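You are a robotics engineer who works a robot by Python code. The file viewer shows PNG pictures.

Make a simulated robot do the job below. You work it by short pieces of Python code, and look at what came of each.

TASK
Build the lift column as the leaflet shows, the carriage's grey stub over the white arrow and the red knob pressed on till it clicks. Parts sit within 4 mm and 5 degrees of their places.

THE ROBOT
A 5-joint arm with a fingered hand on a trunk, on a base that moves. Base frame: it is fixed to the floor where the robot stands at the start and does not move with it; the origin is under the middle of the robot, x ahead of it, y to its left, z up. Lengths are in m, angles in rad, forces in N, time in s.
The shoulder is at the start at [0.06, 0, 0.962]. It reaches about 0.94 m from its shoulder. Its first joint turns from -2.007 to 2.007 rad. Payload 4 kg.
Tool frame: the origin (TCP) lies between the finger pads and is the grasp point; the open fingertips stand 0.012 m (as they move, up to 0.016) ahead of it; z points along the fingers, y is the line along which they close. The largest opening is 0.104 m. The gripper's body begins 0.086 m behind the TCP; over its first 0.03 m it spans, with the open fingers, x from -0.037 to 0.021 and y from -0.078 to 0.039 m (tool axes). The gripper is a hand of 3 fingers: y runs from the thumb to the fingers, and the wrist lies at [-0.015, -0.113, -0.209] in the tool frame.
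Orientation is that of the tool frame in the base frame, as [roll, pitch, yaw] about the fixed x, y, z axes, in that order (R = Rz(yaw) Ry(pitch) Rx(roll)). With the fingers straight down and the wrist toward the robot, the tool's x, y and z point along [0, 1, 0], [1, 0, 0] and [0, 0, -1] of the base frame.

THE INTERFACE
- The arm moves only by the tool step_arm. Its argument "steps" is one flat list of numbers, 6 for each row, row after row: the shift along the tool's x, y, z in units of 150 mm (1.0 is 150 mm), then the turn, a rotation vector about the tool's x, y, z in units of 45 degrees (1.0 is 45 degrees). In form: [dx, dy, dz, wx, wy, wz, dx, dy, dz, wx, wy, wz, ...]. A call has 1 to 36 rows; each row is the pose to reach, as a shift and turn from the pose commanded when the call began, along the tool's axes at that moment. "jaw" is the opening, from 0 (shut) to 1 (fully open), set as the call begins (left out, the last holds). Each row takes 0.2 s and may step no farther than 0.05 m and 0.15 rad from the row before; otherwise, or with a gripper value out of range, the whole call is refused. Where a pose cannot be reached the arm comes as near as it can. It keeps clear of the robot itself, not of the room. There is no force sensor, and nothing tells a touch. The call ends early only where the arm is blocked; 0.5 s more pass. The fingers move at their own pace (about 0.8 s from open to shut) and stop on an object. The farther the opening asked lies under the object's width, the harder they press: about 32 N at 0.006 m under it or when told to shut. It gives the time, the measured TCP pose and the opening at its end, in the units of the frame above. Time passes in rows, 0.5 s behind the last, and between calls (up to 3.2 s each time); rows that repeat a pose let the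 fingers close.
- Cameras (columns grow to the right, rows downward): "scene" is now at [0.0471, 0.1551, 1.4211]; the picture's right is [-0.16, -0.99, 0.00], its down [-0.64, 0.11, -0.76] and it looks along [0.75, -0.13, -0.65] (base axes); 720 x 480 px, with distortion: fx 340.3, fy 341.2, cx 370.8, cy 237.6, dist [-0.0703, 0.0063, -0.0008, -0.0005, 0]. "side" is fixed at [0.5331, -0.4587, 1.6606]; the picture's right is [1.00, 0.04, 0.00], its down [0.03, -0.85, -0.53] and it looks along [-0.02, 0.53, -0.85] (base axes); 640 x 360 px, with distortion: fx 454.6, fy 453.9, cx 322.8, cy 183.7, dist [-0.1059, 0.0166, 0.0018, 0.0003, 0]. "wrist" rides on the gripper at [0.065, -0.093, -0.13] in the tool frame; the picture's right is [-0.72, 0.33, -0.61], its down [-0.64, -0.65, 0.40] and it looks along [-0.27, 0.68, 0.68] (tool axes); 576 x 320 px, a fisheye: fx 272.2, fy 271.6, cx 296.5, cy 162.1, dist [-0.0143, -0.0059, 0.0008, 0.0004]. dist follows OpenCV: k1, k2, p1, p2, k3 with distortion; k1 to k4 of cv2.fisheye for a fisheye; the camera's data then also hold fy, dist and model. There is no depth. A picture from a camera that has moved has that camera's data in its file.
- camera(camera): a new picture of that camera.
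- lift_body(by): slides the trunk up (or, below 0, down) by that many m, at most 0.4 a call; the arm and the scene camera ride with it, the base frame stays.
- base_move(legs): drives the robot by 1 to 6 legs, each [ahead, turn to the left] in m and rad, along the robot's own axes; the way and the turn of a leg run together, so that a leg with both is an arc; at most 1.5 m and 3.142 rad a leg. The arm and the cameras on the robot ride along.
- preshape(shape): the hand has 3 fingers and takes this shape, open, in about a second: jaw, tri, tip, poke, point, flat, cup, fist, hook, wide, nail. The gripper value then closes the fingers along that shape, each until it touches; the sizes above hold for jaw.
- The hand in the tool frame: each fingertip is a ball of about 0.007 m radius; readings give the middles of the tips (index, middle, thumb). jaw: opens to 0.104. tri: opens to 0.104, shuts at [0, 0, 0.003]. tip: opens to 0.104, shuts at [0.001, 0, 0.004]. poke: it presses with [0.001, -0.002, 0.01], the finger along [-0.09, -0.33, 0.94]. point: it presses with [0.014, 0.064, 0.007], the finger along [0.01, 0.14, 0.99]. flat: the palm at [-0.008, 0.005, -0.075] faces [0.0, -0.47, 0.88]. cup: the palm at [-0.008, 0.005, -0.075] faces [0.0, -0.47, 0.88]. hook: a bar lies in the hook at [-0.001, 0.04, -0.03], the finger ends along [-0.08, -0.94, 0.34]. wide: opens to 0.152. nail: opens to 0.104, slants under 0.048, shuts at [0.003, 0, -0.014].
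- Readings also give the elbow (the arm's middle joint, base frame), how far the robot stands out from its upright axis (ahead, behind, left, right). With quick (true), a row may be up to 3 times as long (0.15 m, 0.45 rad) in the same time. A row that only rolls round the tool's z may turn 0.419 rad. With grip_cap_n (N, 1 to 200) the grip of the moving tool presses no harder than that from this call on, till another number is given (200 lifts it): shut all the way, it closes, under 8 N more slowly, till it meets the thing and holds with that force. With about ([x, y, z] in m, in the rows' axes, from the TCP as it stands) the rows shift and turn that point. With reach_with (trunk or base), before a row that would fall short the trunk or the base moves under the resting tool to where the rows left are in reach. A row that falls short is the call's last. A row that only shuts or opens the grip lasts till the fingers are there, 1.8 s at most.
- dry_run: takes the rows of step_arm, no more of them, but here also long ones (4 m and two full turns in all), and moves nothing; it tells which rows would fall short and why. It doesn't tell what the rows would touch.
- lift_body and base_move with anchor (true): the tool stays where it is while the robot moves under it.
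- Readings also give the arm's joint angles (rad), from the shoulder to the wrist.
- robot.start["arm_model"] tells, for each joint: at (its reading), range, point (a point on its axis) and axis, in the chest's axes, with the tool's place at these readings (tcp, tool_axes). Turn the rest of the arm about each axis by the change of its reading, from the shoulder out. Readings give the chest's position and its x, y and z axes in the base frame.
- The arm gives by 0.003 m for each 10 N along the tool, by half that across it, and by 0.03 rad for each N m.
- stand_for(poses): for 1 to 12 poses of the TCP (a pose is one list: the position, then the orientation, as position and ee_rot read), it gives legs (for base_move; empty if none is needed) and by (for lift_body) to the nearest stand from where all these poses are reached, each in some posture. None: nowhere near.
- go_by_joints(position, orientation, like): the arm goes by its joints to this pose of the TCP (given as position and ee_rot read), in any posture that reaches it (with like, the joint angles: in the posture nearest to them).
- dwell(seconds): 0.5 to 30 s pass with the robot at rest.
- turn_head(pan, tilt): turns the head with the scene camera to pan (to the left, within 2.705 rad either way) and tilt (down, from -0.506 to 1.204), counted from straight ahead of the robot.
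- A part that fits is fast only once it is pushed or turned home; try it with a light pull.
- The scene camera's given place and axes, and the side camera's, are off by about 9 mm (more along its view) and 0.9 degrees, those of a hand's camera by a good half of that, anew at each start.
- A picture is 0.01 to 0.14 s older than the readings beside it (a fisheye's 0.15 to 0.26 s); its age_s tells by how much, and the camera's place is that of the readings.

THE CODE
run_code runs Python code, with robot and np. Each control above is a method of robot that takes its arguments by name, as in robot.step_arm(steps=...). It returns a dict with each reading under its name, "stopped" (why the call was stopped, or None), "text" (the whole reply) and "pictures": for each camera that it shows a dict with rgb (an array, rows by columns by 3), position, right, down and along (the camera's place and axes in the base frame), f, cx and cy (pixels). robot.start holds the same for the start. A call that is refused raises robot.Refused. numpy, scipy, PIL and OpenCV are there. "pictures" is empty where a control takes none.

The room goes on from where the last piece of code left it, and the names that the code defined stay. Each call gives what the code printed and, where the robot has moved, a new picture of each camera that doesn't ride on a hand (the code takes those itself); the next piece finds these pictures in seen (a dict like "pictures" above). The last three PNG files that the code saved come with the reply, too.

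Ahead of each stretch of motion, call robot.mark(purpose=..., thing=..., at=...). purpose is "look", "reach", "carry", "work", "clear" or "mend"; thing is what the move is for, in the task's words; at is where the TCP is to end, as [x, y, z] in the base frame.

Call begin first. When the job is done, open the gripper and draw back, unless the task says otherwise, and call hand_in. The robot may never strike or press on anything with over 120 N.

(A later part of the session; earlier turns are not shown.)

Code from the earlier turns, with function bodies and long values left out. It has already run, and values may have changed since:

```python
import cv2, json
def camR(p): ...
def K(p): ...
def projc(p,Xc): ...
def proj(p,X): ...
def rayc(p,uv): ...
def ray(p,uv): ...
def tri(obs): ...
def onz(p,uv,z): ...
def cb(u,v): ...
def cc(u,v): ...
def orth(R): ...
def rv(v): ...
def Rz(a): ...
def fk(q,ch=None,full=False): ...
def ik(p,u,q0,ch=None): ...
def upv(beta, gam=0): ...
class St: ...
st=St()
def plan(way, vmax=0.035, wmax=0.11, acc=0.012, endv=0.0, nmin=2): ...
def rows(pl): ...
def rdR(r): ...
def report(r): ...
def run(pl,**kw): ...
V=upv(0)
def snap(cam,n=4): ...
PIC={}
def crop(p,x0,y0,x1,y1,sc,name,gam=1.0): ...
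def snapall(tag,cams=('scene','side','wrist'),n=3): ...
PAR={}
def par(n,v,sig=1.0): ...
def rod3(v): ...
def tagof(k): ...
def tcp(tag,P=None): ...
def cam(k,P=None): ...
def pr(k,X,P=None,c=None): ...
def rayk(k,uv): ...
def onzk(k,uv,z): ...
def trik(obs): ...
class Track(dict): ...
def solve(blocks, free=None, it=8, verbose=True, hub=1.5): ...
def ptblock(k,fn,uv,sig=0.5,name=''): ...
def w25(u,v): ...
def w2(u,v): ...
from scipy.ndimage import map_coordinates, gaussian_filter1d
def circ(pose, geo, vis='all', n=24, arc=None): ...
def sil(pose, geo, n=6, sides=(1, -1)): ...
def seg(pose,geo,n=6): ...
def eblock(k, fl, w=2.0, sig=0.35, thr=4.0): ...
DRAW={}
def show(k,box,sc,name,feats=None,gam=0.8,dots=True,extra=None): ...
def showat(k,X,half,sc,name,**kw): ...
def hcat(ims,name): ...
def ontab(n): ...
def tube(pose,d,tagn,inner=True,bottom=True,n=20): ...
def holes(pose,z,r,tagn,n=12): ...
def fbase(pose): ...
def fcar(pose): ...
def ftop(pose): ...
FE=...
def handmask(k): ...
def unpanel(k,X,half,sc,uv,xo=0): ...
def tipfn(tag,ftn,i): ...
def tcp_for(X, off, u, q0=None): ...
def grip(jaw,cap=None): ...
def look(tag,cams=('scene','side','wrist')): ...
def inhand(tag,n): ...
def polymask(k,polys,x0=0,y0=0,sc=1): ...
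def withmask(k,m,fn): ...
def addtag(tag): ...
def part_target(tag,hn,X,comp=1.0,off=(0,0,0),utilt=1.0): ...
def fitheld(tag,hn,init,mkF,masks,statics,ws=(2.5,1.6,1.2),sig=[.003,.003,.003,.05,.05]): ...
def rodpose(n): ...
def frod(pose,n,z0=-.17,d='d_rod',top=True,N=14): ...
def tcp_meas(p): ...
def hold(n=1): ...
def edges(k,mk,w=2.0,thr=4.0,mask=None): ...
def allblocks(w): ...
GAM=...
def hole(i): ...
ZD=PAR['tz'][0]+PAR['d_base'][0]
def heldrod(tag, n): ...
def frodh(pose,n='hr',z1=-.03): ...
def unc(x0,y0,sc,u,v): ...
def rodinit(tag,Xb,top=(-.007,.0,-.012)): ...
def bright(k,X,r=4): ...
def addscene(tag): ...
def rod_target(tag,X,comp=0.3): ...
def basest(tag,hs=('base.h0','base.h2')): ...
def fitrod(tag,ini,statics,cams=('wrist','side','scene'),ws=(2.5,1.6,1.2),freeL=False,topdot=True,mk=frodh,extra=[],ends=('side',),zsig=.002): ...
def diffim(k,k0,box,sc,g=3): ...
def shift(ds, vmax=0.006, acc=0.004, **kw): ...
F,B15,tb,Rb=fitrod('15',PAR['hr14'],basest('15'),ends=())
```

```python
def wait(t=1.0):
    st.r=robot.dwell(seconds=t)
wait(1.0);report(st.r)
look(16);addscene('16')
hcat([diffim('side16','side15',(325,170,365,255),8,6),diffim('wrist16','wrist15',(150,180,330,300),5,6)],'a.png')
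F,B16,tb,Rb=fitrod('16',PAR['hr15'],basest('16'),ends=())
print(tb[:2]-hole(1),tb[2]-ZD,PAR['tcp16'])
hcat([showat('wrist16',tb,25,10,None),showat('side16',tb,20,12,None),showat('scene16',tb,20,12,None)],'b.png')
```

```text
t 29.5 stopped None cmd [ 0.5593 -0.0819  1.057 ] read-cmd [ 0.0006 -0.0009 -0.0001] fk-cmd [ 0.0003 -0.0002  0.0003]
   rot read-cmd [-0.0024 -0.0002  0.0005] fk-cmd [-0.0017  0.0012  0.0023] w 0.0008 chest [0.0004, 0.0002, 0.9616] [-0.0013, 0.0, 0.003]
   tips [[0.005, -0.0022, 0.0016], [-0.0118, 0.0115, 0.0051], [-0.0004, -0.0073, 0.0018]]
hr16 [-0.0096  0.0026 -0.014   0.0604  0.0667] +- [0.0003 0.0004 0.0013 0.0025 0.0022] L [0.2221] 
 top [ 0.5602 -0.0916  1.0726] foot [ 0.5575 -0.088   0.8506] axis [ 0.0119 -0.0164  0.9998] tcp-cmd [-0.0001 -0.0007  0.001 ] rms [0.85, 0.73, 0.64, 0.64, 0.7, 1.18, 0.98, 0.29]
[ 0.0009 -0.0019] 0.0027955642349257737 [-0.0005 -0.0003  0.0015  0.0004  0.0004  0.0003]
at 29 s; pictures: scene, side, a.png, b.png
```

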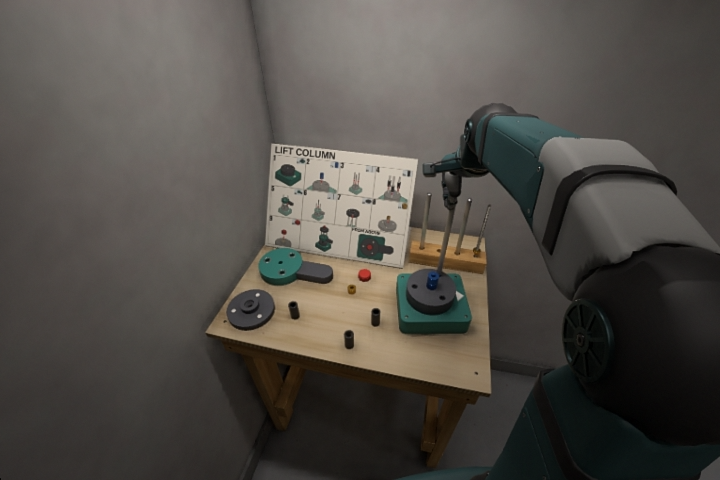

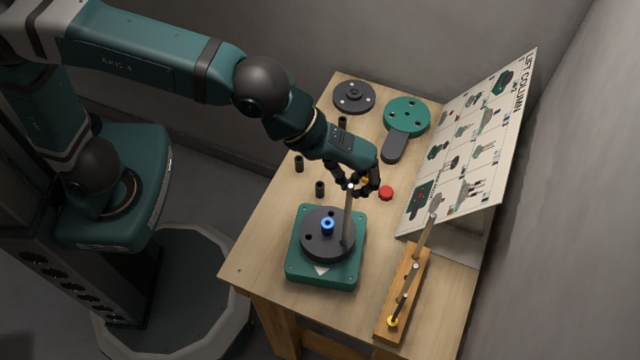

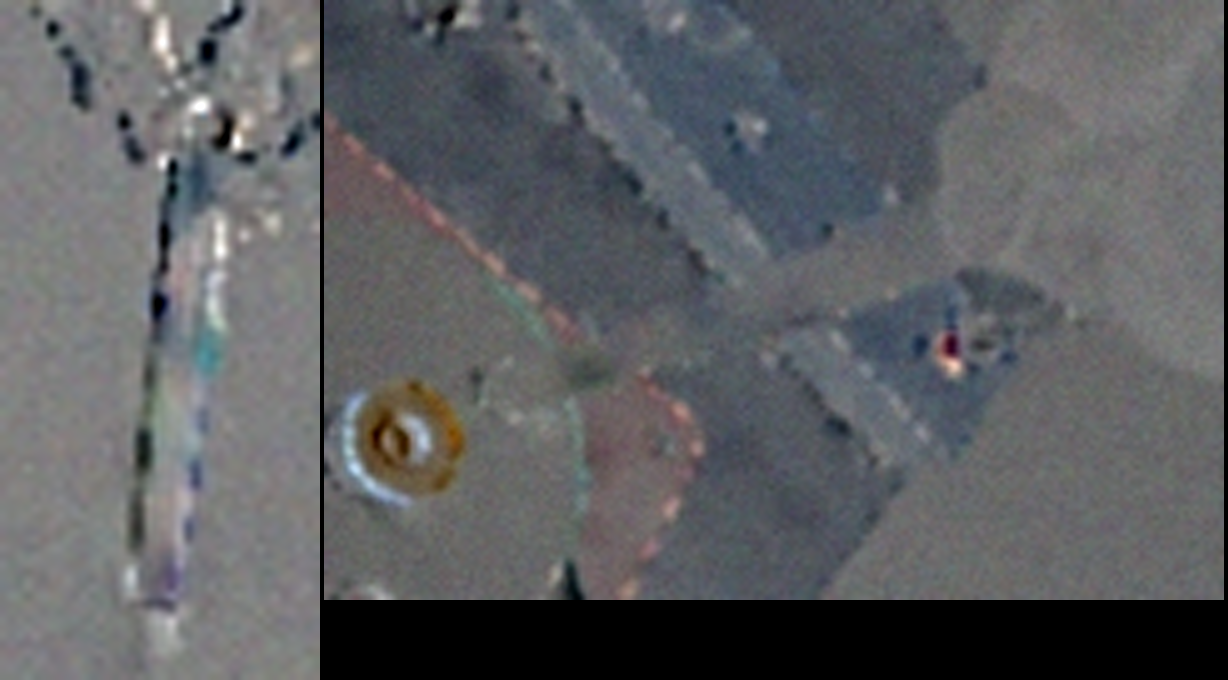

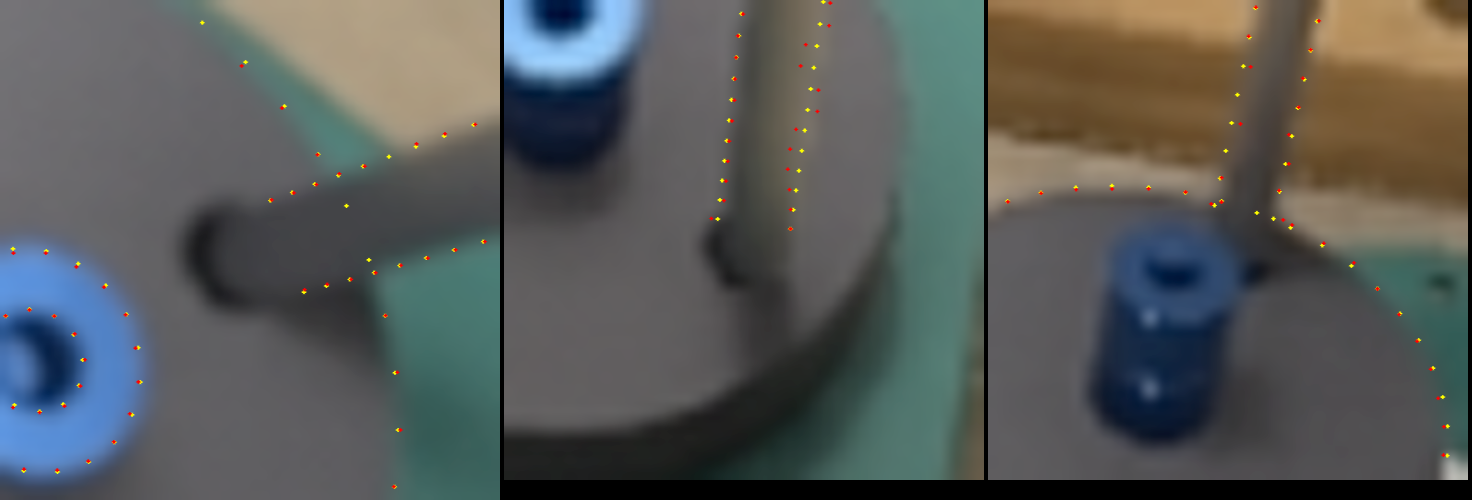

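```python
_src=r'''
def edges(k,mk,w=2.0,thr=4.0,mask=None):
    f=mk(k);c=cam(k);p=PIC[k];im=p['avg']
    X=f(PAR,c[0]); uv=pr(k,X,c=c);tg=pr(k,f(PAR,c[0],1),c=c)-uv;tg/=np.linalg.norm(tg,axis=1)[:,None]+1e-12;nr=np.c_[tg[:,1],-tg[:,0]]
    ss=np.arange(-w-1.5,w+1.51,0.25);E=uv.copy();ok=np.zeros(len(uv),bool);G=np.zeros(len(uv));H,W=im.shape[:2]
    if p.get('splg')!=GAM:
        from scipy.ndimage import spline_filter
        p['spl']=[spline_filter((im[:,:,ch]/255.)**GAM) for ch in range(3)];p['splg']=GAM
    for i in range(len(uv)):
        if not(4<uv[i,0]<W-5 and 4<uv[i,1]<H-5) or ((X[i]-c[0])@c[1])[2]<0.01: continue
        if p['cam']=='wrist' and np.hypot(uv[i,0]-296.5,uv[i,1]-162)>283: continue
        m=p.get('mask')
        if m is not None and m[int(uv[i,1]+.5),int(uv[i,0]+.5)]: continue
        pp=uv[i]+ss[:,None]*nr[i]
        pf=np.mean([[map_coordinates(p['spl'][ch],[pp[:,1]+o*tg[i,1],pp[:,0]+o*tg[i,0]],order=3,prefilter=False,mode='nearest') for ch in range(3)] for o in(-.8,0,.8)],axis=0)
        sc=255/(GAM*max(pf.mean(),1e-3)**(1-1/GAM))
        g=np.linalg.norm(gaussian_filter1d(pf,1.5,axis=1,order=1,mode='nearest'),axis=0)*4/1.73*sc
        js=[j for j in range(1,len(ss)-1) if g[j]>g[j-1] and g[j]>=g[j+1] and abs(ss[j])<=w and g[j]>thr]
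        if not js: continue
        j=max(js,key=lambda j:g[j]*np.exp(-.5*(ss[j]/w)**2*2))
        d=.5*(g[j-1]-g[j+1])/(g[j-1]-2*g[j]+g[j+1]);E[i]=uv[i]+(ss[j]+.25*d)*nr[i];ok[i]=True;G[i]=g[j]
    return f,uv,nr,E,ok,G
def eblock(k,fl,w=2.0,sig=0.25,thr=4.0):
    L=[]
    for n,mk in fl.items():
        f,uv,nr,E,ok,G=edges(k,mk,w,thr)
        DRAW.setdefault(k,{})[n]=(mk,E[ok])
        if ok.sum()>=3:
            sp=np.median(np.linalg.norm(np.diff(uv,axis=0),axis=1))
            L.append((f,nr[ok],E[ok],ok,sig*max(1,np.sqrt(2.5/max(sp,.1)))*np.sqrt(1+(9/G[ok])**2)))
    if not L: return []
    nr=np.vstack([l[1] for l in L]);E=np.vstack([l[2] for l in L]);sg=np.concatenate([l[4] for l in L])
    def r(P):
        c=cam(k,P);X=np.vstack([l[0](P,c[0])[l[3]] for l in L]);return ((pr(k,X,P,c)-E)*nr).sum(1)/sg
    return [(k+':'+list(fl)[0],r)]
'''
exec(_src)
def addscene(tag):
    par('scene'+tag,np.zeros(6),[.0005]*3+[.0006]*3);par('side'+tag,np.zeros(6),[.0003]*3+[.0001]*3)
def basest(tag,hs=('base.h0','base.h2')):
    f={k:FE['base'][k] for k in('base.top',)+tuple(hs)};b={k:FE['blue2'][k] for k in('blue2.top','blue2.in')}
    return [('wrist'+tag,f),('wrist'+tag,b),('scene'+tag,f),('side'+tag,f),('side'+tag,b)]
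def fitrod(tag,ini,statics,cams=('wrist','side','scene'),ws=(2.5,1.6,1.2),freeL=False,topdot=True,mk=frodh,extra=[],ends=(),zsig=.002,L='Lrod'):
    hn='hr'+tag;par(hn,ini,[.002,.002,zsig,.05,.05]);pose=inhand(tag,hn);F=mk(pose)
    for w in ws:
        Bq=list(extra)
        for k,fl in statics: Bq+=eblock(k,fl,w)
        for c in cams:
            DRAW.get(c+tag,{}).pop('hr.end',None)
            Bq+=eblock(c+tag,{a:b for a,b in F.items() if c in ends or not a.endswith('.end')},w,thr=3)
        if topdot: Bq.append(ptblock('side'+tag,lambda P:pose(P)[0],bright('side'+tag,pose(PAR)[0]),.4,'top'))
        SD=solve(Bq,free=[hn,'tcp'+tag,'scene'+tag,'side'+tag]+([L] if freeL else []),it=4,verbose=False)
    t,R=pose(PAR);tb=t-R[:,2]*PAR[L][0]
    print(hn,PAR[hn],'+-',SD[hn],'L',PAR[L],'\n top',t,'foot',tb,'axis',R[:,2],'tcp-cmd',tcp(tag)[0]-PIC['wrist'+tag]['cmd'][0],'rms',[round(float(np.sqrt(np.mean(f(PAR)**2))),2) for n,f in Bq])
    return F,Bq,tb,R
for tg_ in('12','13','16'):
    addscene(tg_)
    F,B16,tb,Rb=fitrod(tg_,PAR['hr'+tg_],basest(tg_))
    print(tb[:2]-hole(1),tb[2]-ZD,PAR['side'+tg_],PAR['scene'+tg_])
hcat([showat('wrist16',tb,16,16,None,feats={**F,'h':FE['base']['base.h1']}),showat('side16',tb,12,20,None,feats={**F,'h':FE['base']['base.h1']}),showat('scene16',tb,12,20,None,feats={**F,'h':FE['base']['base.h1']})],'b.png')
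```

```text
hr12 [-0.0091  0.0025 -0.0134  0.0491  0.0486] +- [0.0003 0.0004 0.0012 0.002  0.0018] L [0.2221] 
 top [ 0.5573 -0.0922  1.0899] foot [ 0.5494 -0.079   0.8683] axis [ 0.0352 -0.0593  0.9976] tcp-cmd [-0.0007 -0.0006  0.0015] rms [0.87, 0.92, 0.8, 0.94, 0.64, 0.84, 0.84, 0.88, 0.36]
[-0.0071  0.007 ] 0.02057900144325131 [ 0.     -0.0001  0.0001  0.      0.     -0.    ] [-0.0001  0.0002  0.0001 -0.0002  0.0001  0.0003]
hr13 [-0.0101  0.0033 -0.0134  0.0649  0.0763] +- [0.0003 0.0004 0.0011 0.002  0.0019] L [0.2221] 
 top [ 0.5569 -0.0878  1.0764] foot [ 0.5531 -0.081   0.8544] axis [ 0.0173 -0.0306  0.9994] tcp-cmd [-0.0007 -0.0009  0.0024] rms [0.74, 1.02, 0.84, 0.92, 0.64, 0.93, 1.03, 1.08, 0.27]
[-0.0035  0.0051] 0.00667682223527033 [ 0.     -0.      0.0001  0.     -0.     -0.    ] [-0.0001  0.0002  0.0001 -0.0001 -0.      0.0003]
hr16 [-0.0095  0.0025 -0.0136  0.06    0.067 ] +- [0.0003 0.0004 0.0011 0.0021 0.0019] L [0.2221] 
 top [ 0.56   -0.0915  1.0725] foot [ 0.5574 -0.0878  0.8504] axis [ 0.0116 -0.0167  0.9998] tcp-cmd [-0.0001 -0.0006  0.0012] rms [0.74, 0.97, 0.78, 0.93, 0.63, 0.56, 1.2, 1.18, 0.22]
[ 0.0009 -0.0018] 0.0026435390729994124 [-0. -0.  0.  0.  0.  0.] [-0.0001  0.0001  0.0001 -0.0001  0.0001  0.0001]
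at 29 s; pictures: b.png
```

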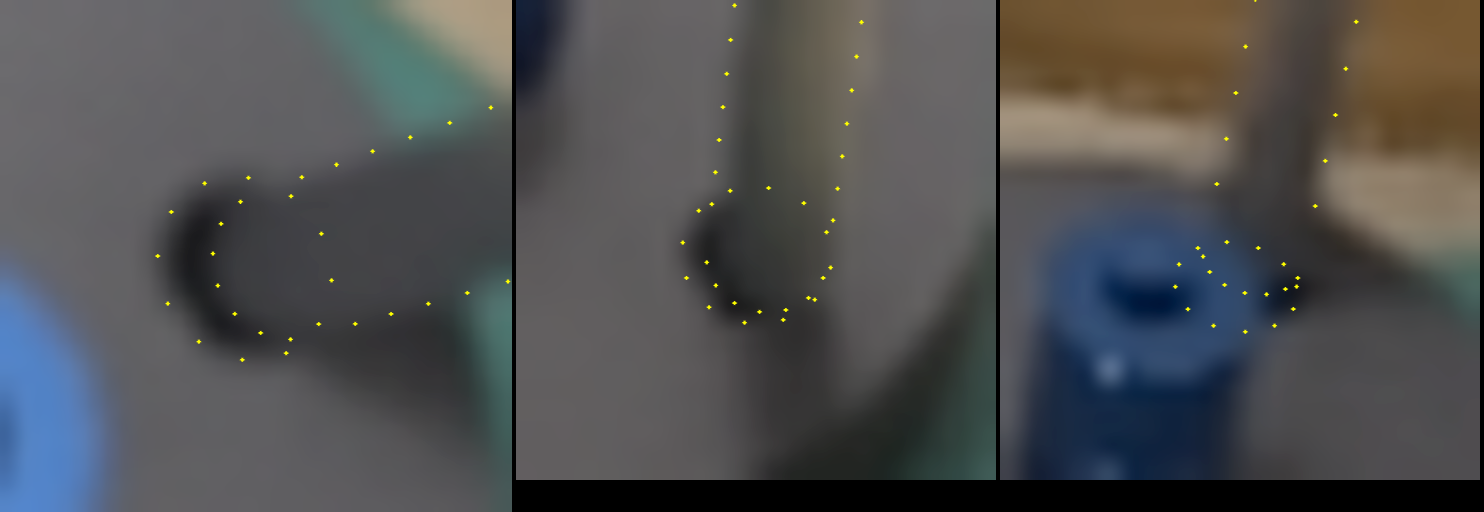

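```python
shift([(-.0009,.0018,-.0005),(-.0009,.0018,-.009)],vmax=.003,acc=.002)
look(17);addscene('17')
F,B17,tb,Rb=fitrod('17',PAR['hr16'],basest('17'))
print(tb[:2]-hole(1),tb[2]-ZD)
hcat([showat('wrist17',tb,16,16,None,feats={}),showat('side17',tb,12,20,None,feats={})],'b.png')
```

```text
t 30.7 stopped None cmd [ 0.5584 -0.0801  1.048 ] read-cmd [-0.0002  0.0002  0.0008] fk-cmd [ 0.     -0.0006 -0.0003]
   rot read-cmd [-0.0003  0.0005  0.0022] fk-cmd [ 0.0004  0.0018 -0.0012] w 0.0008 chest [0.0004, 0.0002, 0.9616] [-0.0013, 0.0, 0.003]
   tips [[0.005, -0.0022, 0.0016], [-0.0118, 0.0115, 0.0051], [-0.0004, -0.0073, 0.0018]]
hr17 [-0.0093  0.0022 -0.0126  0.0613  0.0681] +- [0.0003 0.0004 0.0011 0.0021 0.0019] L [0.2221] 
 top [ 0.5589 -0.0897  1.0633] foot [ 0.5562 -0.0853  0.8413] axis [ 0.0119 -0.0198  0.9997] tcp-cmd [-0.0001 -0.0007  0.0022] rms [0.69, 1.06, 0.82, 0.95, 0.63, 0.82, 1.21, 0.93, 0.27]
[-0.0003  0.0008] -0.006496493444815288
at 31 s; pictures: scene, side, b.png
```

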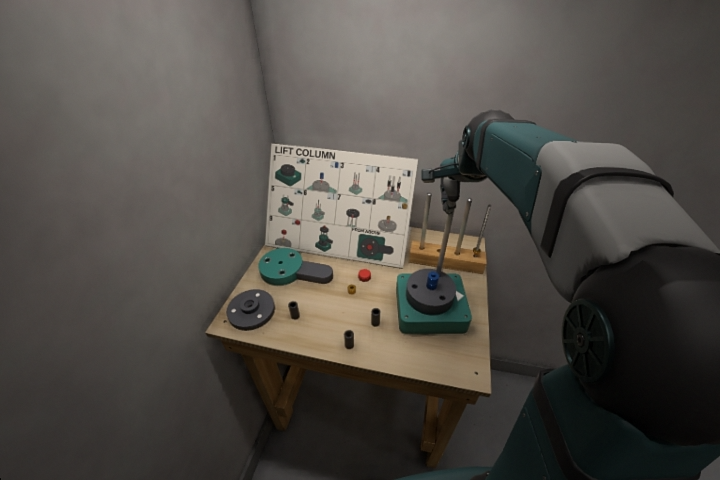

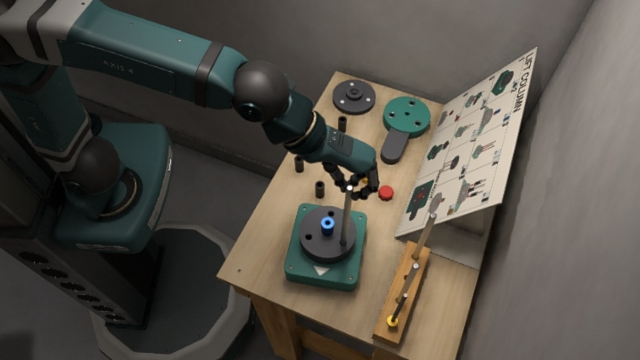

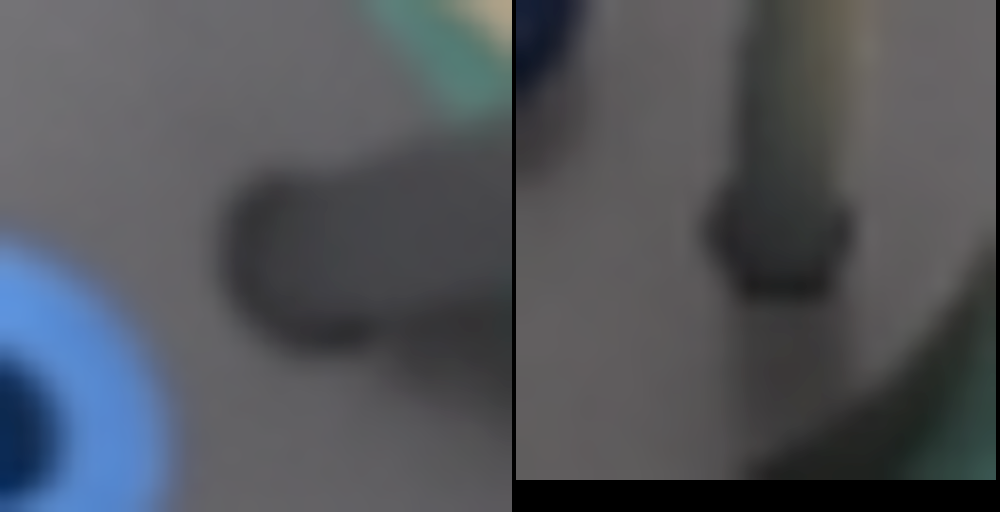

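```python
shift([(-.0022,.0033,-.008),(-.0022,.0033,-.031)],vmax=.008,acc=.004)
look(18);addscene('18')
def frodin(pose,n='hr'):
    return {n+'.sil':sil(pose,lambda P:(0,0,-.185,-.03,P['d_rod'][0]),22)}
F,B18,tb,Rb=fitrod('18',PAR['hr17']+[0,0,0,-.01,-.015],basest('18'),mk=frodin)
print(tb[:2]-hole(1),tb[2]-ZD)
hcat([show('wrist18',(150,170,350,300),4,None,{}),showat('side18',tb+[0,0,.13],40,7,None)],'b.png')
```

```text
t 32.1 stopped None cmd [ 0.5562 -0.0768  1.017 ] read-cmd [ 0.0004 -0.0002  0.0014] fk-cmd [0.0001 0.0002 0.0015]
   rot read-cmd [ 0.0004 -0.0016 -0.0033] fk-cmd [ 0.0027  0.0004 -0.003 ] w 0.0008 chest [0.0004, 0.0003, 0.9617] [-0.0013, 0.0, 0.003]
   tips [[0.005, -0.0022, 0.0016], [-0.0119, 0.0102, 0.0042], [-0.0004, -0.0073, 0.0018]]
hr18 [-0.0091  0.002  -0.0121  0.0485  0.0501] +- [0.0003 0.0004 0.0012 0.0029 0.0025] L [0.2221] 
 top [ 0.5566 -0.0857  1.0337] foot [ 0.5561 -0.0855  0.8116] axis [ 0.0022 -0.0011  1.    ] tcp-cmd [-0.     -0.0003  0.0041] rms [0.68, 1.02, 0.81, 0.91, 0.65, 0.56, 0.92, 0.48, 0.24]
[-0.0005  0.0006] -0.03611103774840607
at 32 s; pictures: scene, side, b.png
```

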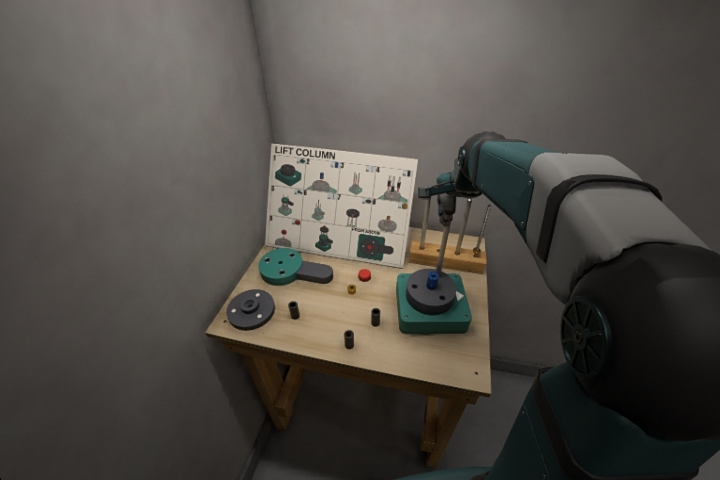

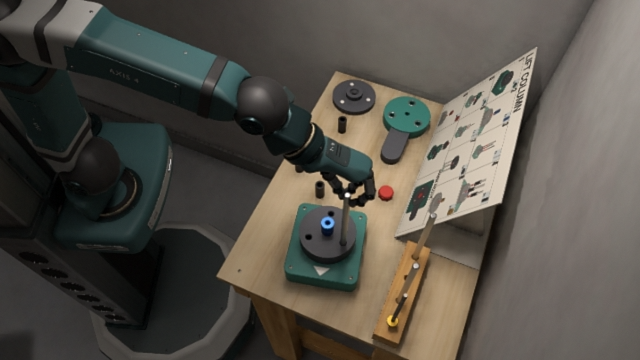

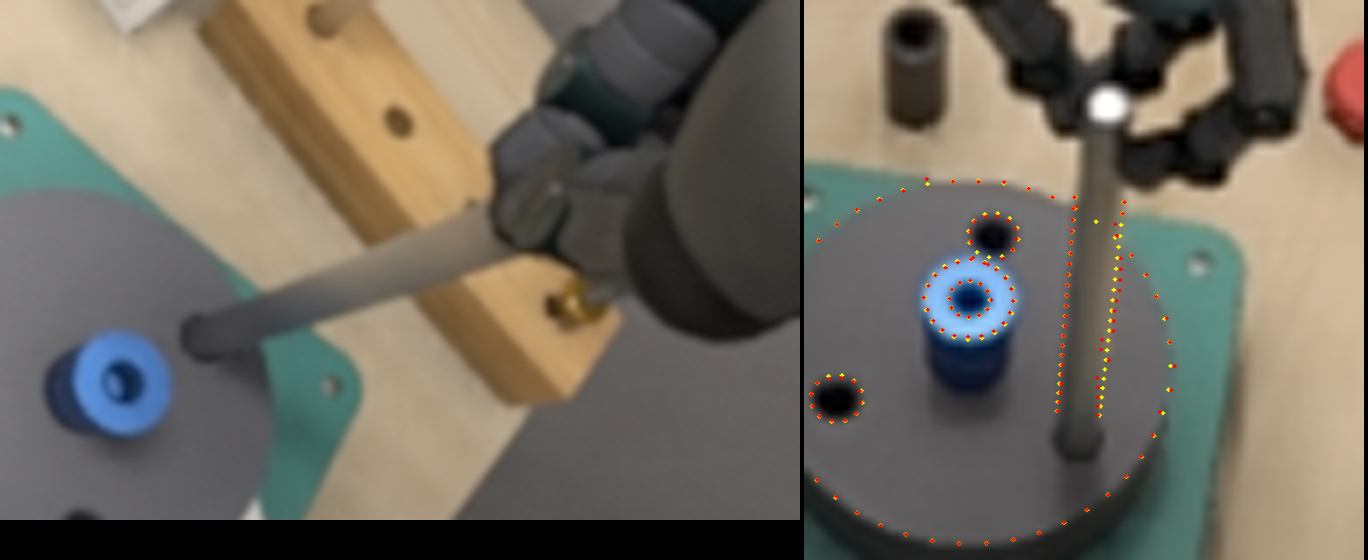

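```python
robot.mark(purpose='work',thing='middle rod',at=list(st.p+[0,0,-.003]))
shift([(0,0,-.003)],vmax=.003,acc=.003)
look(19);addscene('19')
print(bright('side18',inhand('18','hr18')(PAR)[0]),bright('side19',inhand('18','hr18')(PAR)[0]))
```

```text
t 32.7 stopped None cmd [ 0.5562 -0.0768  1.014 ] read-cmd [ 0.0003 -0.0008  0.0043] fk-cmd [ 0.0002 -0.0009  0.0035]
   rot read-cmd [ 0.0009 -0.0057 -0.0061] fk-cmd [ 0.0009 -0.0024 -0.0034] w 0.0014 chest [-0.0, 0.0003, 0.9617] [-0.0013, 0.0, 0.003]
   tips [[0.005, -0.0022, 0.0016], [-0.0119, 0.0102, 0.0042], [-0.0004, -0.0073, 0.0018]]
[346.9088 194.6326] [346.7862 195.2079]
at 33 s; pictures: scene, side
```

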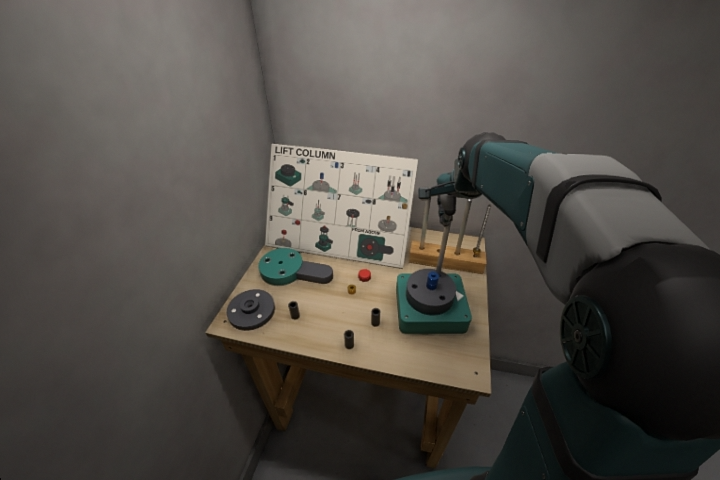

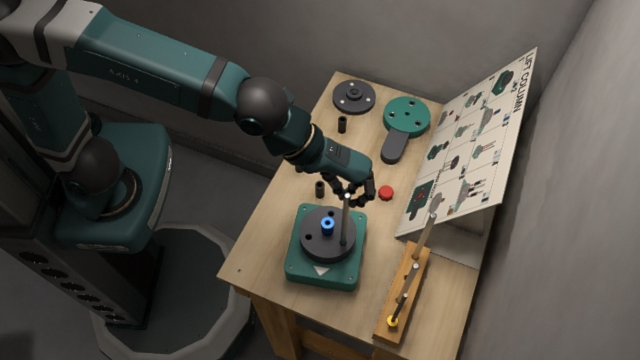

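```python
g=tcp_for([*PAR['rod3'][:2],0.972],[-.0018,-.001,0],V)
robot.mark(purpose='clear',thing='middle rod',at=list(st.p+[0,0,.045]))
pl=hold(1)+plan([(st.p+[0,0,.042],V),([.605,-.125,1.058],V),(g+[-.008,.005,.045],V),(g+[0,0,.02],V),(g,V)])
robot.mark(purpose='reach',thing='right rod',at=list(g))
run(pl,jaw=0.36)
look(20);addscene('20')
def rodintool(tag,names,n):
    for w in(2,1.3):
        Bq=[b for m in names for b in eblock('wrist'+tag,FE[m],w,thr=3)]
        solve(Bq,free=['tcp'+tag],it=3,verbose=False)
    t,R=tcp(tag);tp,Rr=rodpose(n)(PAR);X=tp-Rr[:,2]*(tp[2]-(t[2]-.003));print('rod in tool',R.T@(X-t),'tcp-cmd',t-st.p,PAR['tcp'+tag])
rodintool('20',['rod1','rod3','scr'],'rod3')
show('wrist20',(100,110,370,320),5,'a.png')
```

```text
t 36.5 stopped None cmd [ 0.6727 -0.1836  0.972 ] read-cmd [-0.0012 -0.0003 -0.0004] fk-cmd [-0.0013  0.001  -0.0009]
   rot read-cmd [-0.0005 -0.0015 -0.001 ] fk-cmd [ 0.0012 -0.0002 -0.0008] w 0.0352 chest [0.0004, 0.0002, 0.9616] [-0.0013, 0.0, 0.003]
   tips [[0.0065, 0.0245, 0.0043], [-0.0113, 0.0253, 0.0044], [-0.0013, -0.0276, 0.0031]]
rod in tool [-0.0014 -0.0004  0.003 ] tcp-cmd [-0.0006 -0.0002 -0.0007] [ 0.0007 -0.0002 -0.0002 -0.0056 -0.0049 -0.0011]
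at 37 s; pictures: scene, side, a.png
```

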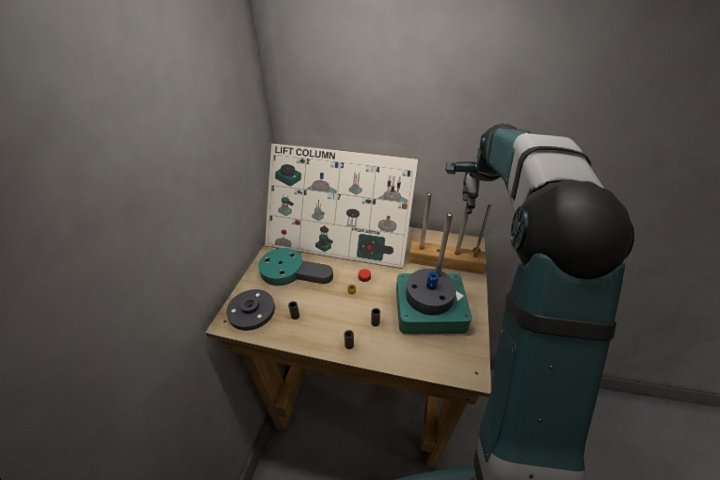

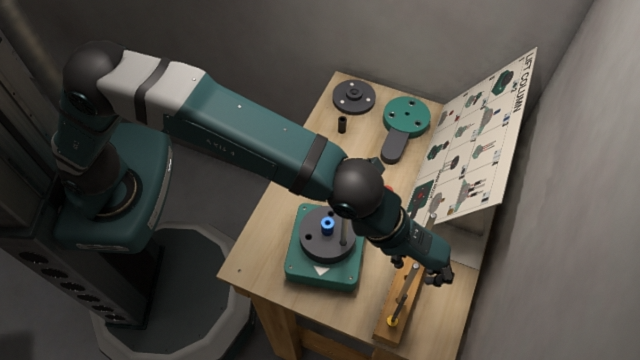

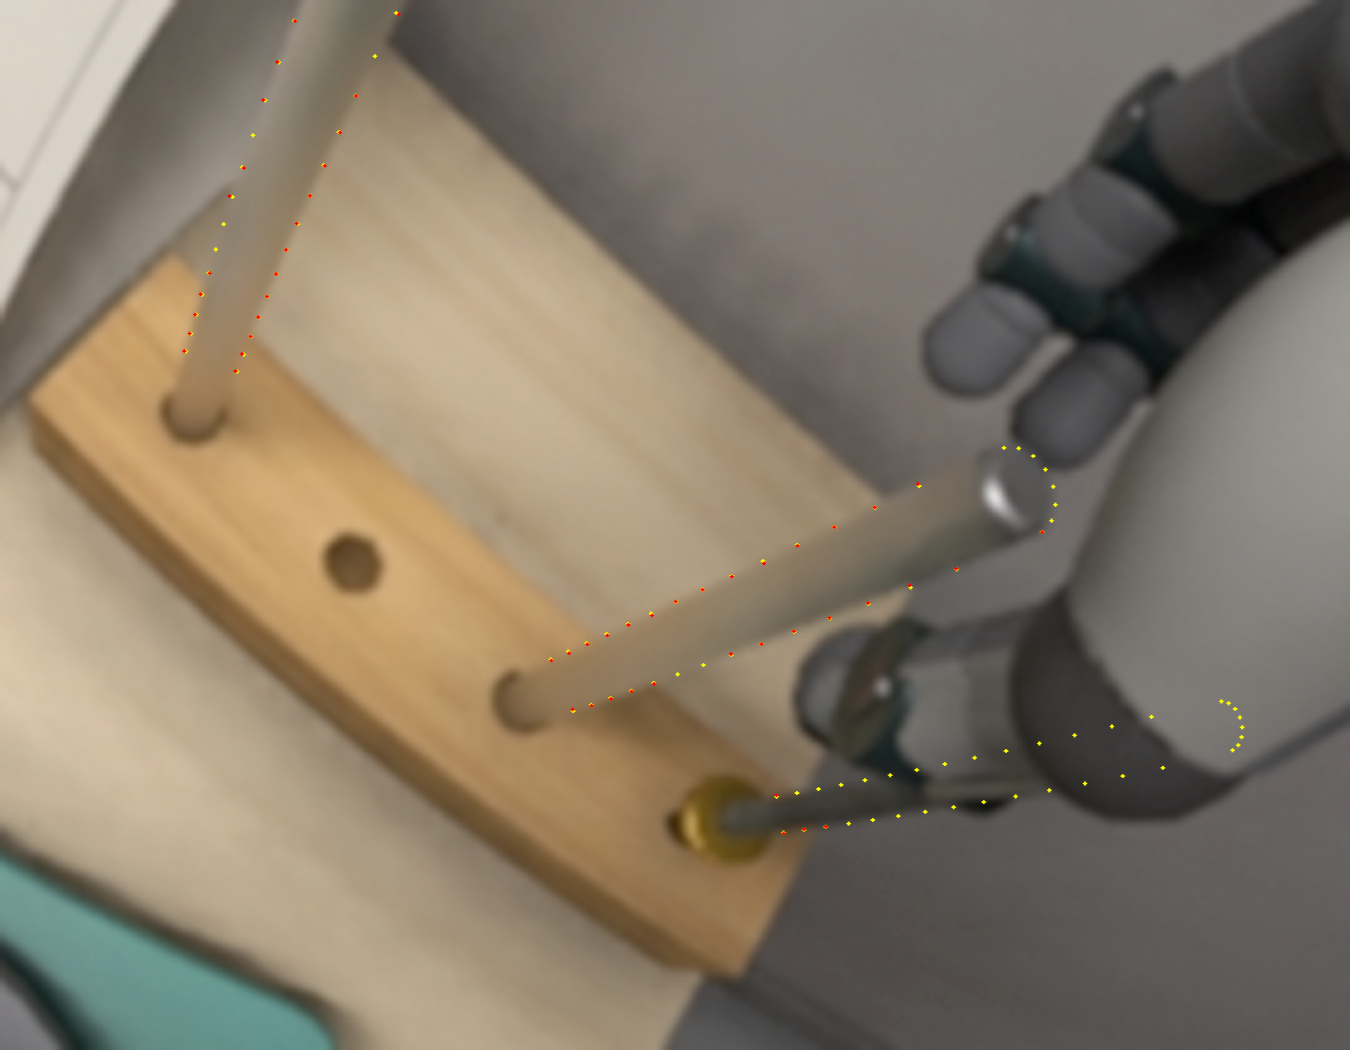

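```python
grip(0,14)
look(21)
show('wrist21',(150,130,370,310),5,'a.png',FE['rod3'])
```

```text
t 38.2 stopped None cmd [ 0.6727 -0.1836  0.972 ] read-cmd [-0.0014 -0.0002 -0.0008] fk-cmd [-0.0014  0.0011 -0.0003]
   rot read-cmd [-0.0005 -0.0015 -0.001 ] fk-cmd [ 0.0006 -0.0021 -0.0008] w 0.0021 chest [0.0004, 0.0002, 0.9616] [-0.0013, 0.0, 0.003]
   tips [[0.0063, 0.0083, 0.0045], [-0.0109, 0.0084, 0.0048], [0.0, -0.01, 0.0038]]
at 38 s; pictures: scene, side, a.png
```

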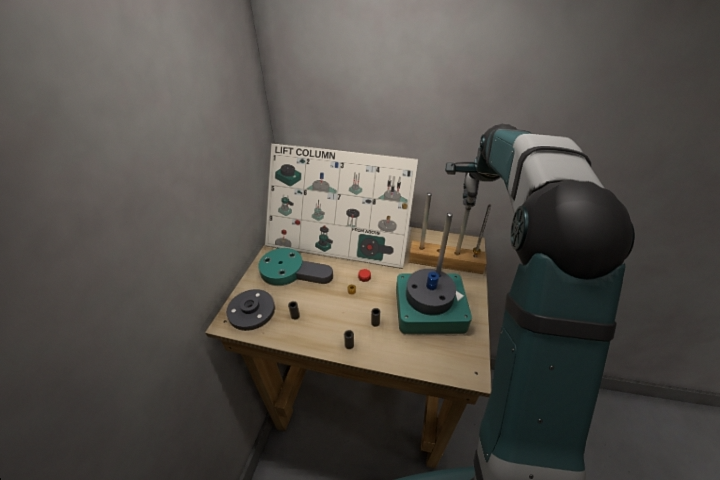

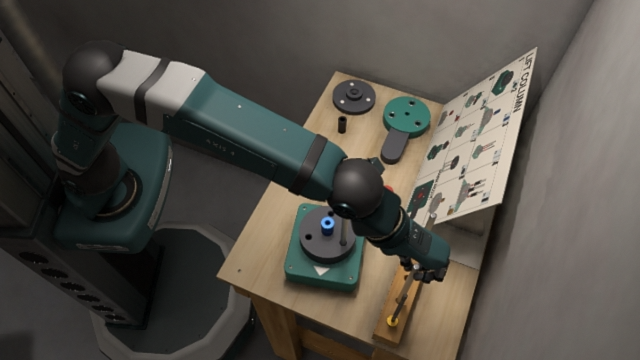

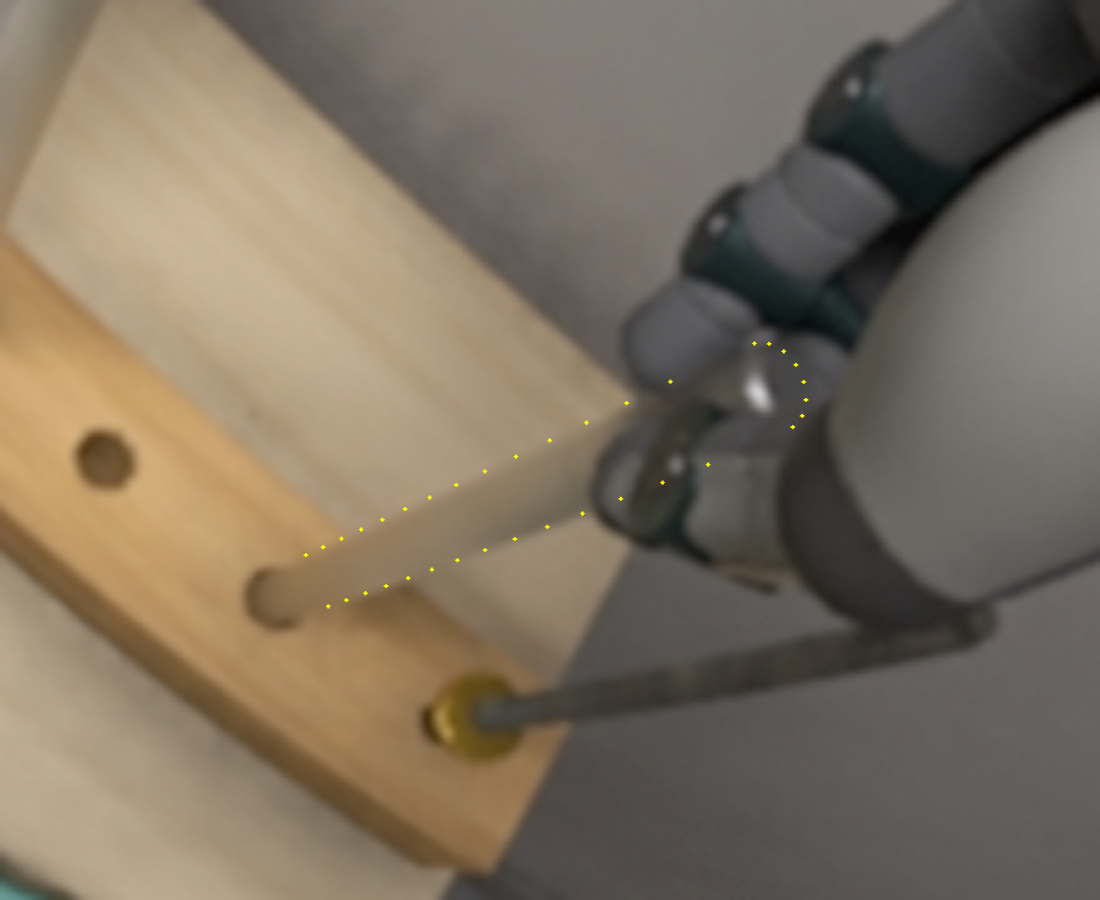

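```python
h=tcp_for([*hole(2),1.065],[-.002,0,0],V)
robot.mark(purpose='carry',thing='right rod',at=[h[0],h[1],1.02])
run(plan([(st.p+[0,0,.045],V),([.655,-.178,1.06],V),([.59,-.158,1.08],V),([.525,-.12,1.078],V),(h,V)],vmax=.03,acc=.008))
look(22);addscene('22')
par('hr22',[-.002,0,-.012,0,0]);F=frodh(inhand('22','hr22'))
show('wrist22',(140,150,340,310),6,'a.png',{**F,**FE['base']})
hcat([show('side22',(280,160,360,260),9,None,F),show('scene22',(405,170,485,320),7,None,F)],'b.png')
```

```text
t 41.4 stopped None cmd [ 0.4883 -0.0743  1.065 ] read-cmd [0.0018 0.0001 0.0008] fk-cmd [0.0004 0.0001 0.0008]
   rot read-cmd [0.0015 0.0023 0.0008] fk-cmd [0.0004 0.0022 0.0006] w 0.0019 chest [0.0005, 0.0002, 0.9616] [-0.0013, 0.0, 0.003]
   tips [[0.0074, 0.0037, 0.0029], [-0.0123, 0.008, 0.004], [-0.0001, -0.0084, 0.0021]]
at 41 s; pictures: scene, side, a.png, b.png
```

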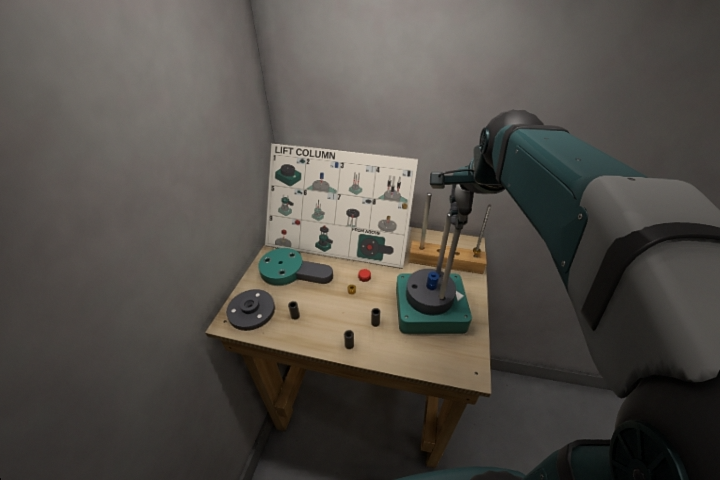

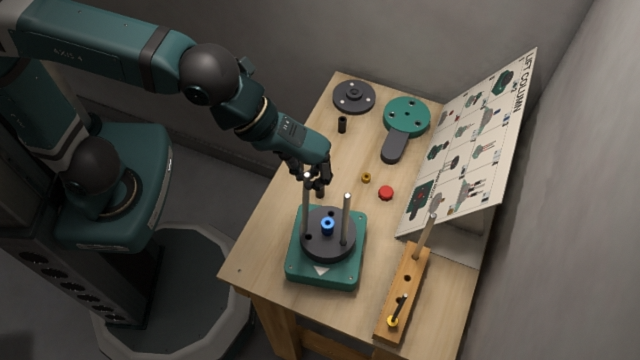

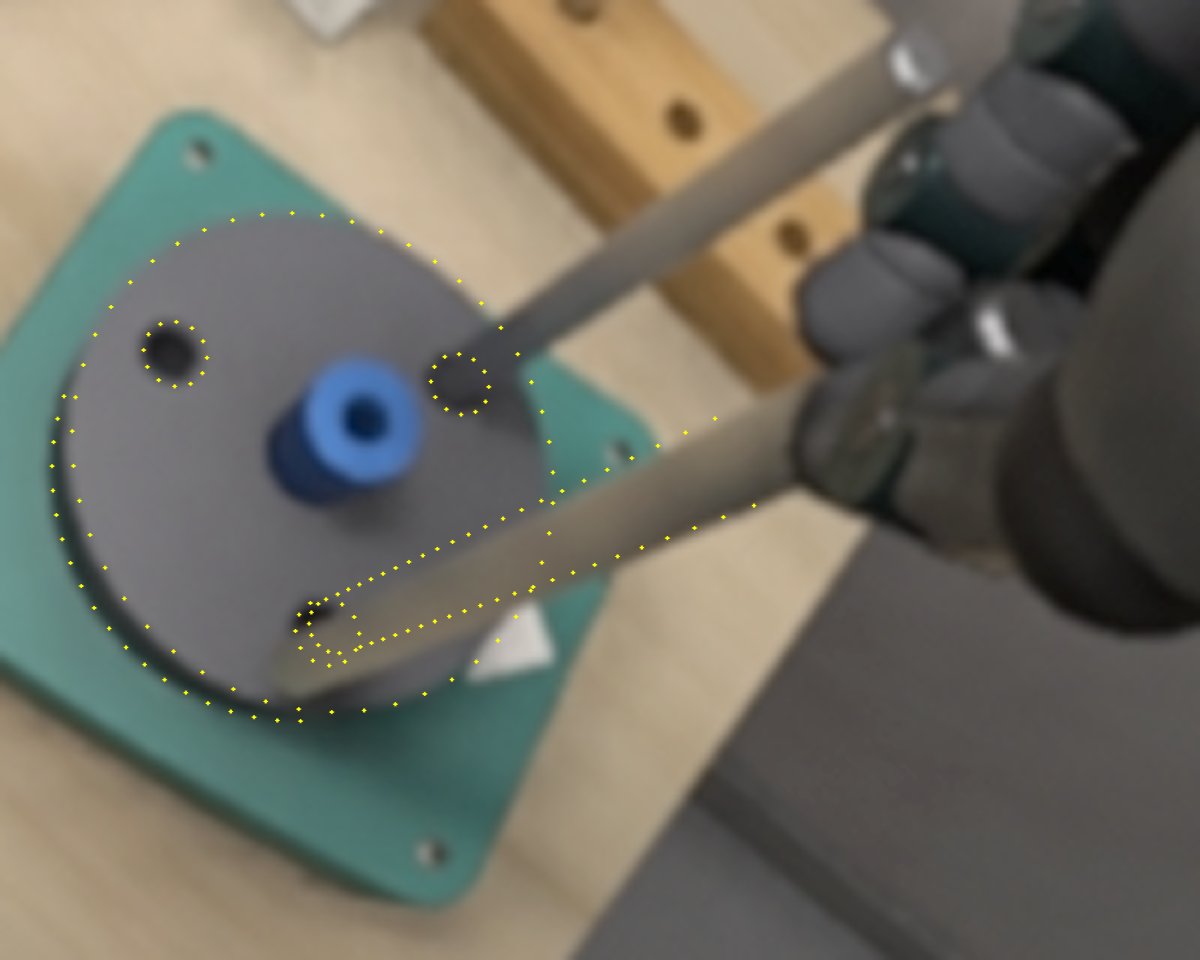

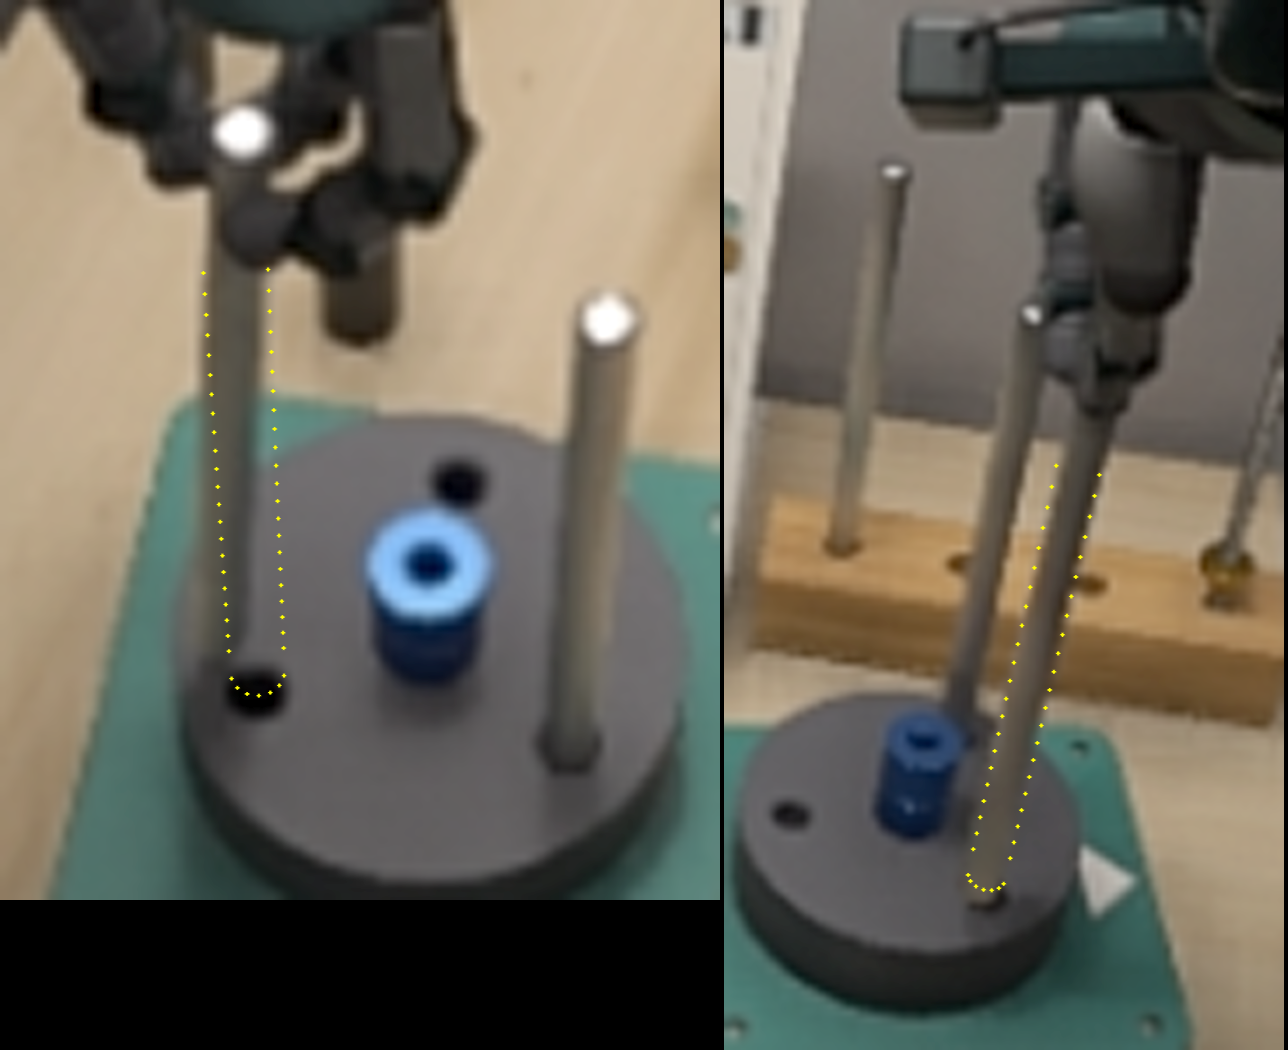

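```python
Xb,e=trik([('side22',unc(280,160,9,220,645)),('scene22',unc(405,170,7,984-724,892)),('wrist22',unc(140,150,6,302,668))]);print(Xb,e)
ini,L=rodinit('22',Xb,(-.004,0,-.013));print(ini,L)
F,B22,tb,Rb=fitrod('22',ini,basest('22',('base.h0',)))
print(tb[:2]-hole(2),tb[2]-ZD)
hcat([show('wrist22',(160,200,290,290),5,None),show('side22',(290,165,330,245),8,None),show('scene22',(430,220,470,305),8,None)],'b.png')
```

```text
[ 0.478  -0.071   0.8599] [array([-0.8, -0. ]), array([0. , 0.4]), array([ 0.7, -1.7])]
[-0.004   0.     -0.013   0.0487  0.0192] 0.2192532252328321
hr22 [-0.003   0.0024 -0.0122  0.053   0.0067] +- [0.0003 0.0004 0.0011 0.0025 0.002 ] L [0.2221] 
 top [ 0.491  -0.0773  1.0782] foot [ 0.4791 -0.0738  0.8564] axis [ 0.0537 -0.0154  0.9984] tcp-cmd [0.0009 0.0004 0.001 ] rms [0.91, 1.23, 0.91, 1.07, 0.63, 1.01, 0.74, 1.86, 0.17]
[-0.0088  0.0024] 0.008675989532694217
at 41 s; pictures: b.png
```

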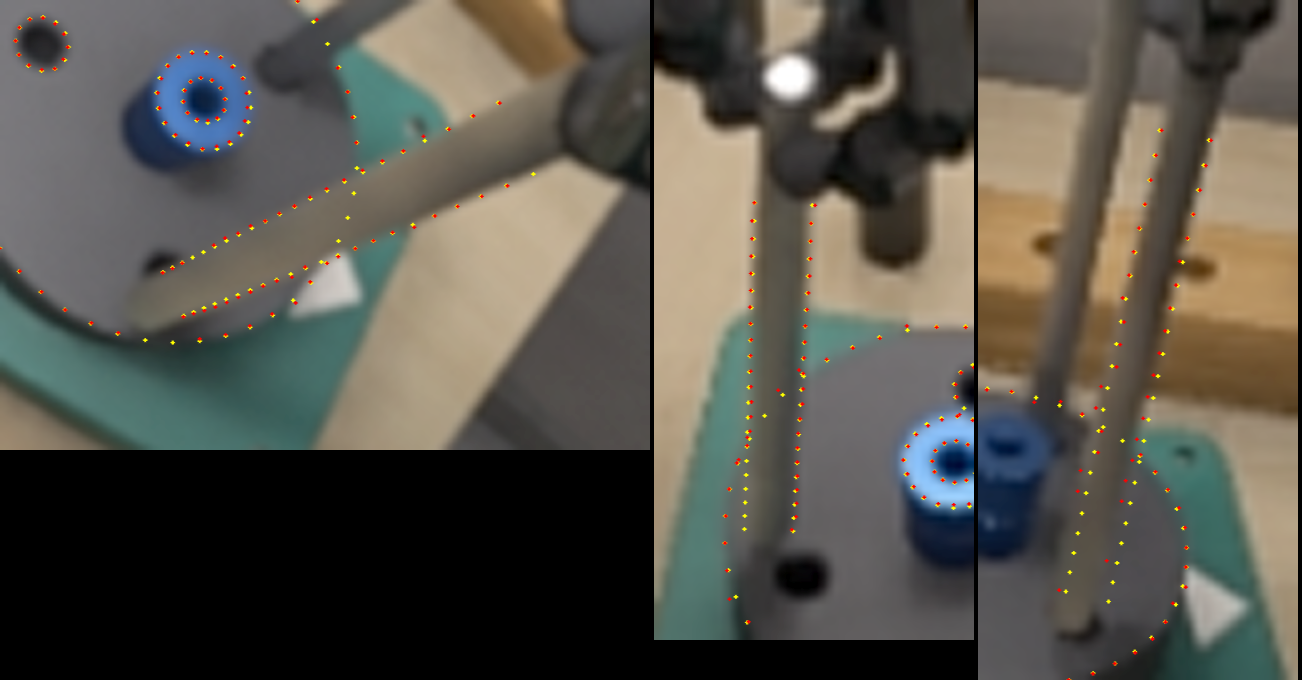

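```python
wait(.6);look(23);addscene('23')
F,B23,tb,Rb=fitrod('23',PAR['hr22']+[0,0,0,0,.005],basest('23',('base.h0',)))
print(tb[:2]-hole(2),tb[2]-ZD,st.r['fingertips'])
hcat([show('wrist23',(160,200,290,290),5,None),show('side23',(290,165,330,245),8,None),show('scene23',(430,220,470,305),8,None)],'b.png')
```

```text
hr23 [-0.0042  0.0043 -0.014   0.0718  0.0397] +- [0.0003 0.0004 0.0012 0.0024 0.002 ] L [0.2221] 
 top [ 0.4912 -0.0792  1.081 ] foot [ 0.477  -0.0668  0.8597] axis [ 0.0639 -0.0561  0.9964] tcp-cmd [-0.0005  0.0001  0.002 ] rms [0.93, 1.17, 1.02, 1.0, 0.63, 0.9, 0.71, 1.44, 0.81]
[-0.0109  0.0094] 0.011948074013597543 [[0.0074, 0.0037, 0.0029], [-0.0123, 0.008, 0.004], [-0.0001, -0.0084, 0.0021]]
at 42 s; pictures: scene, side, b.png
```

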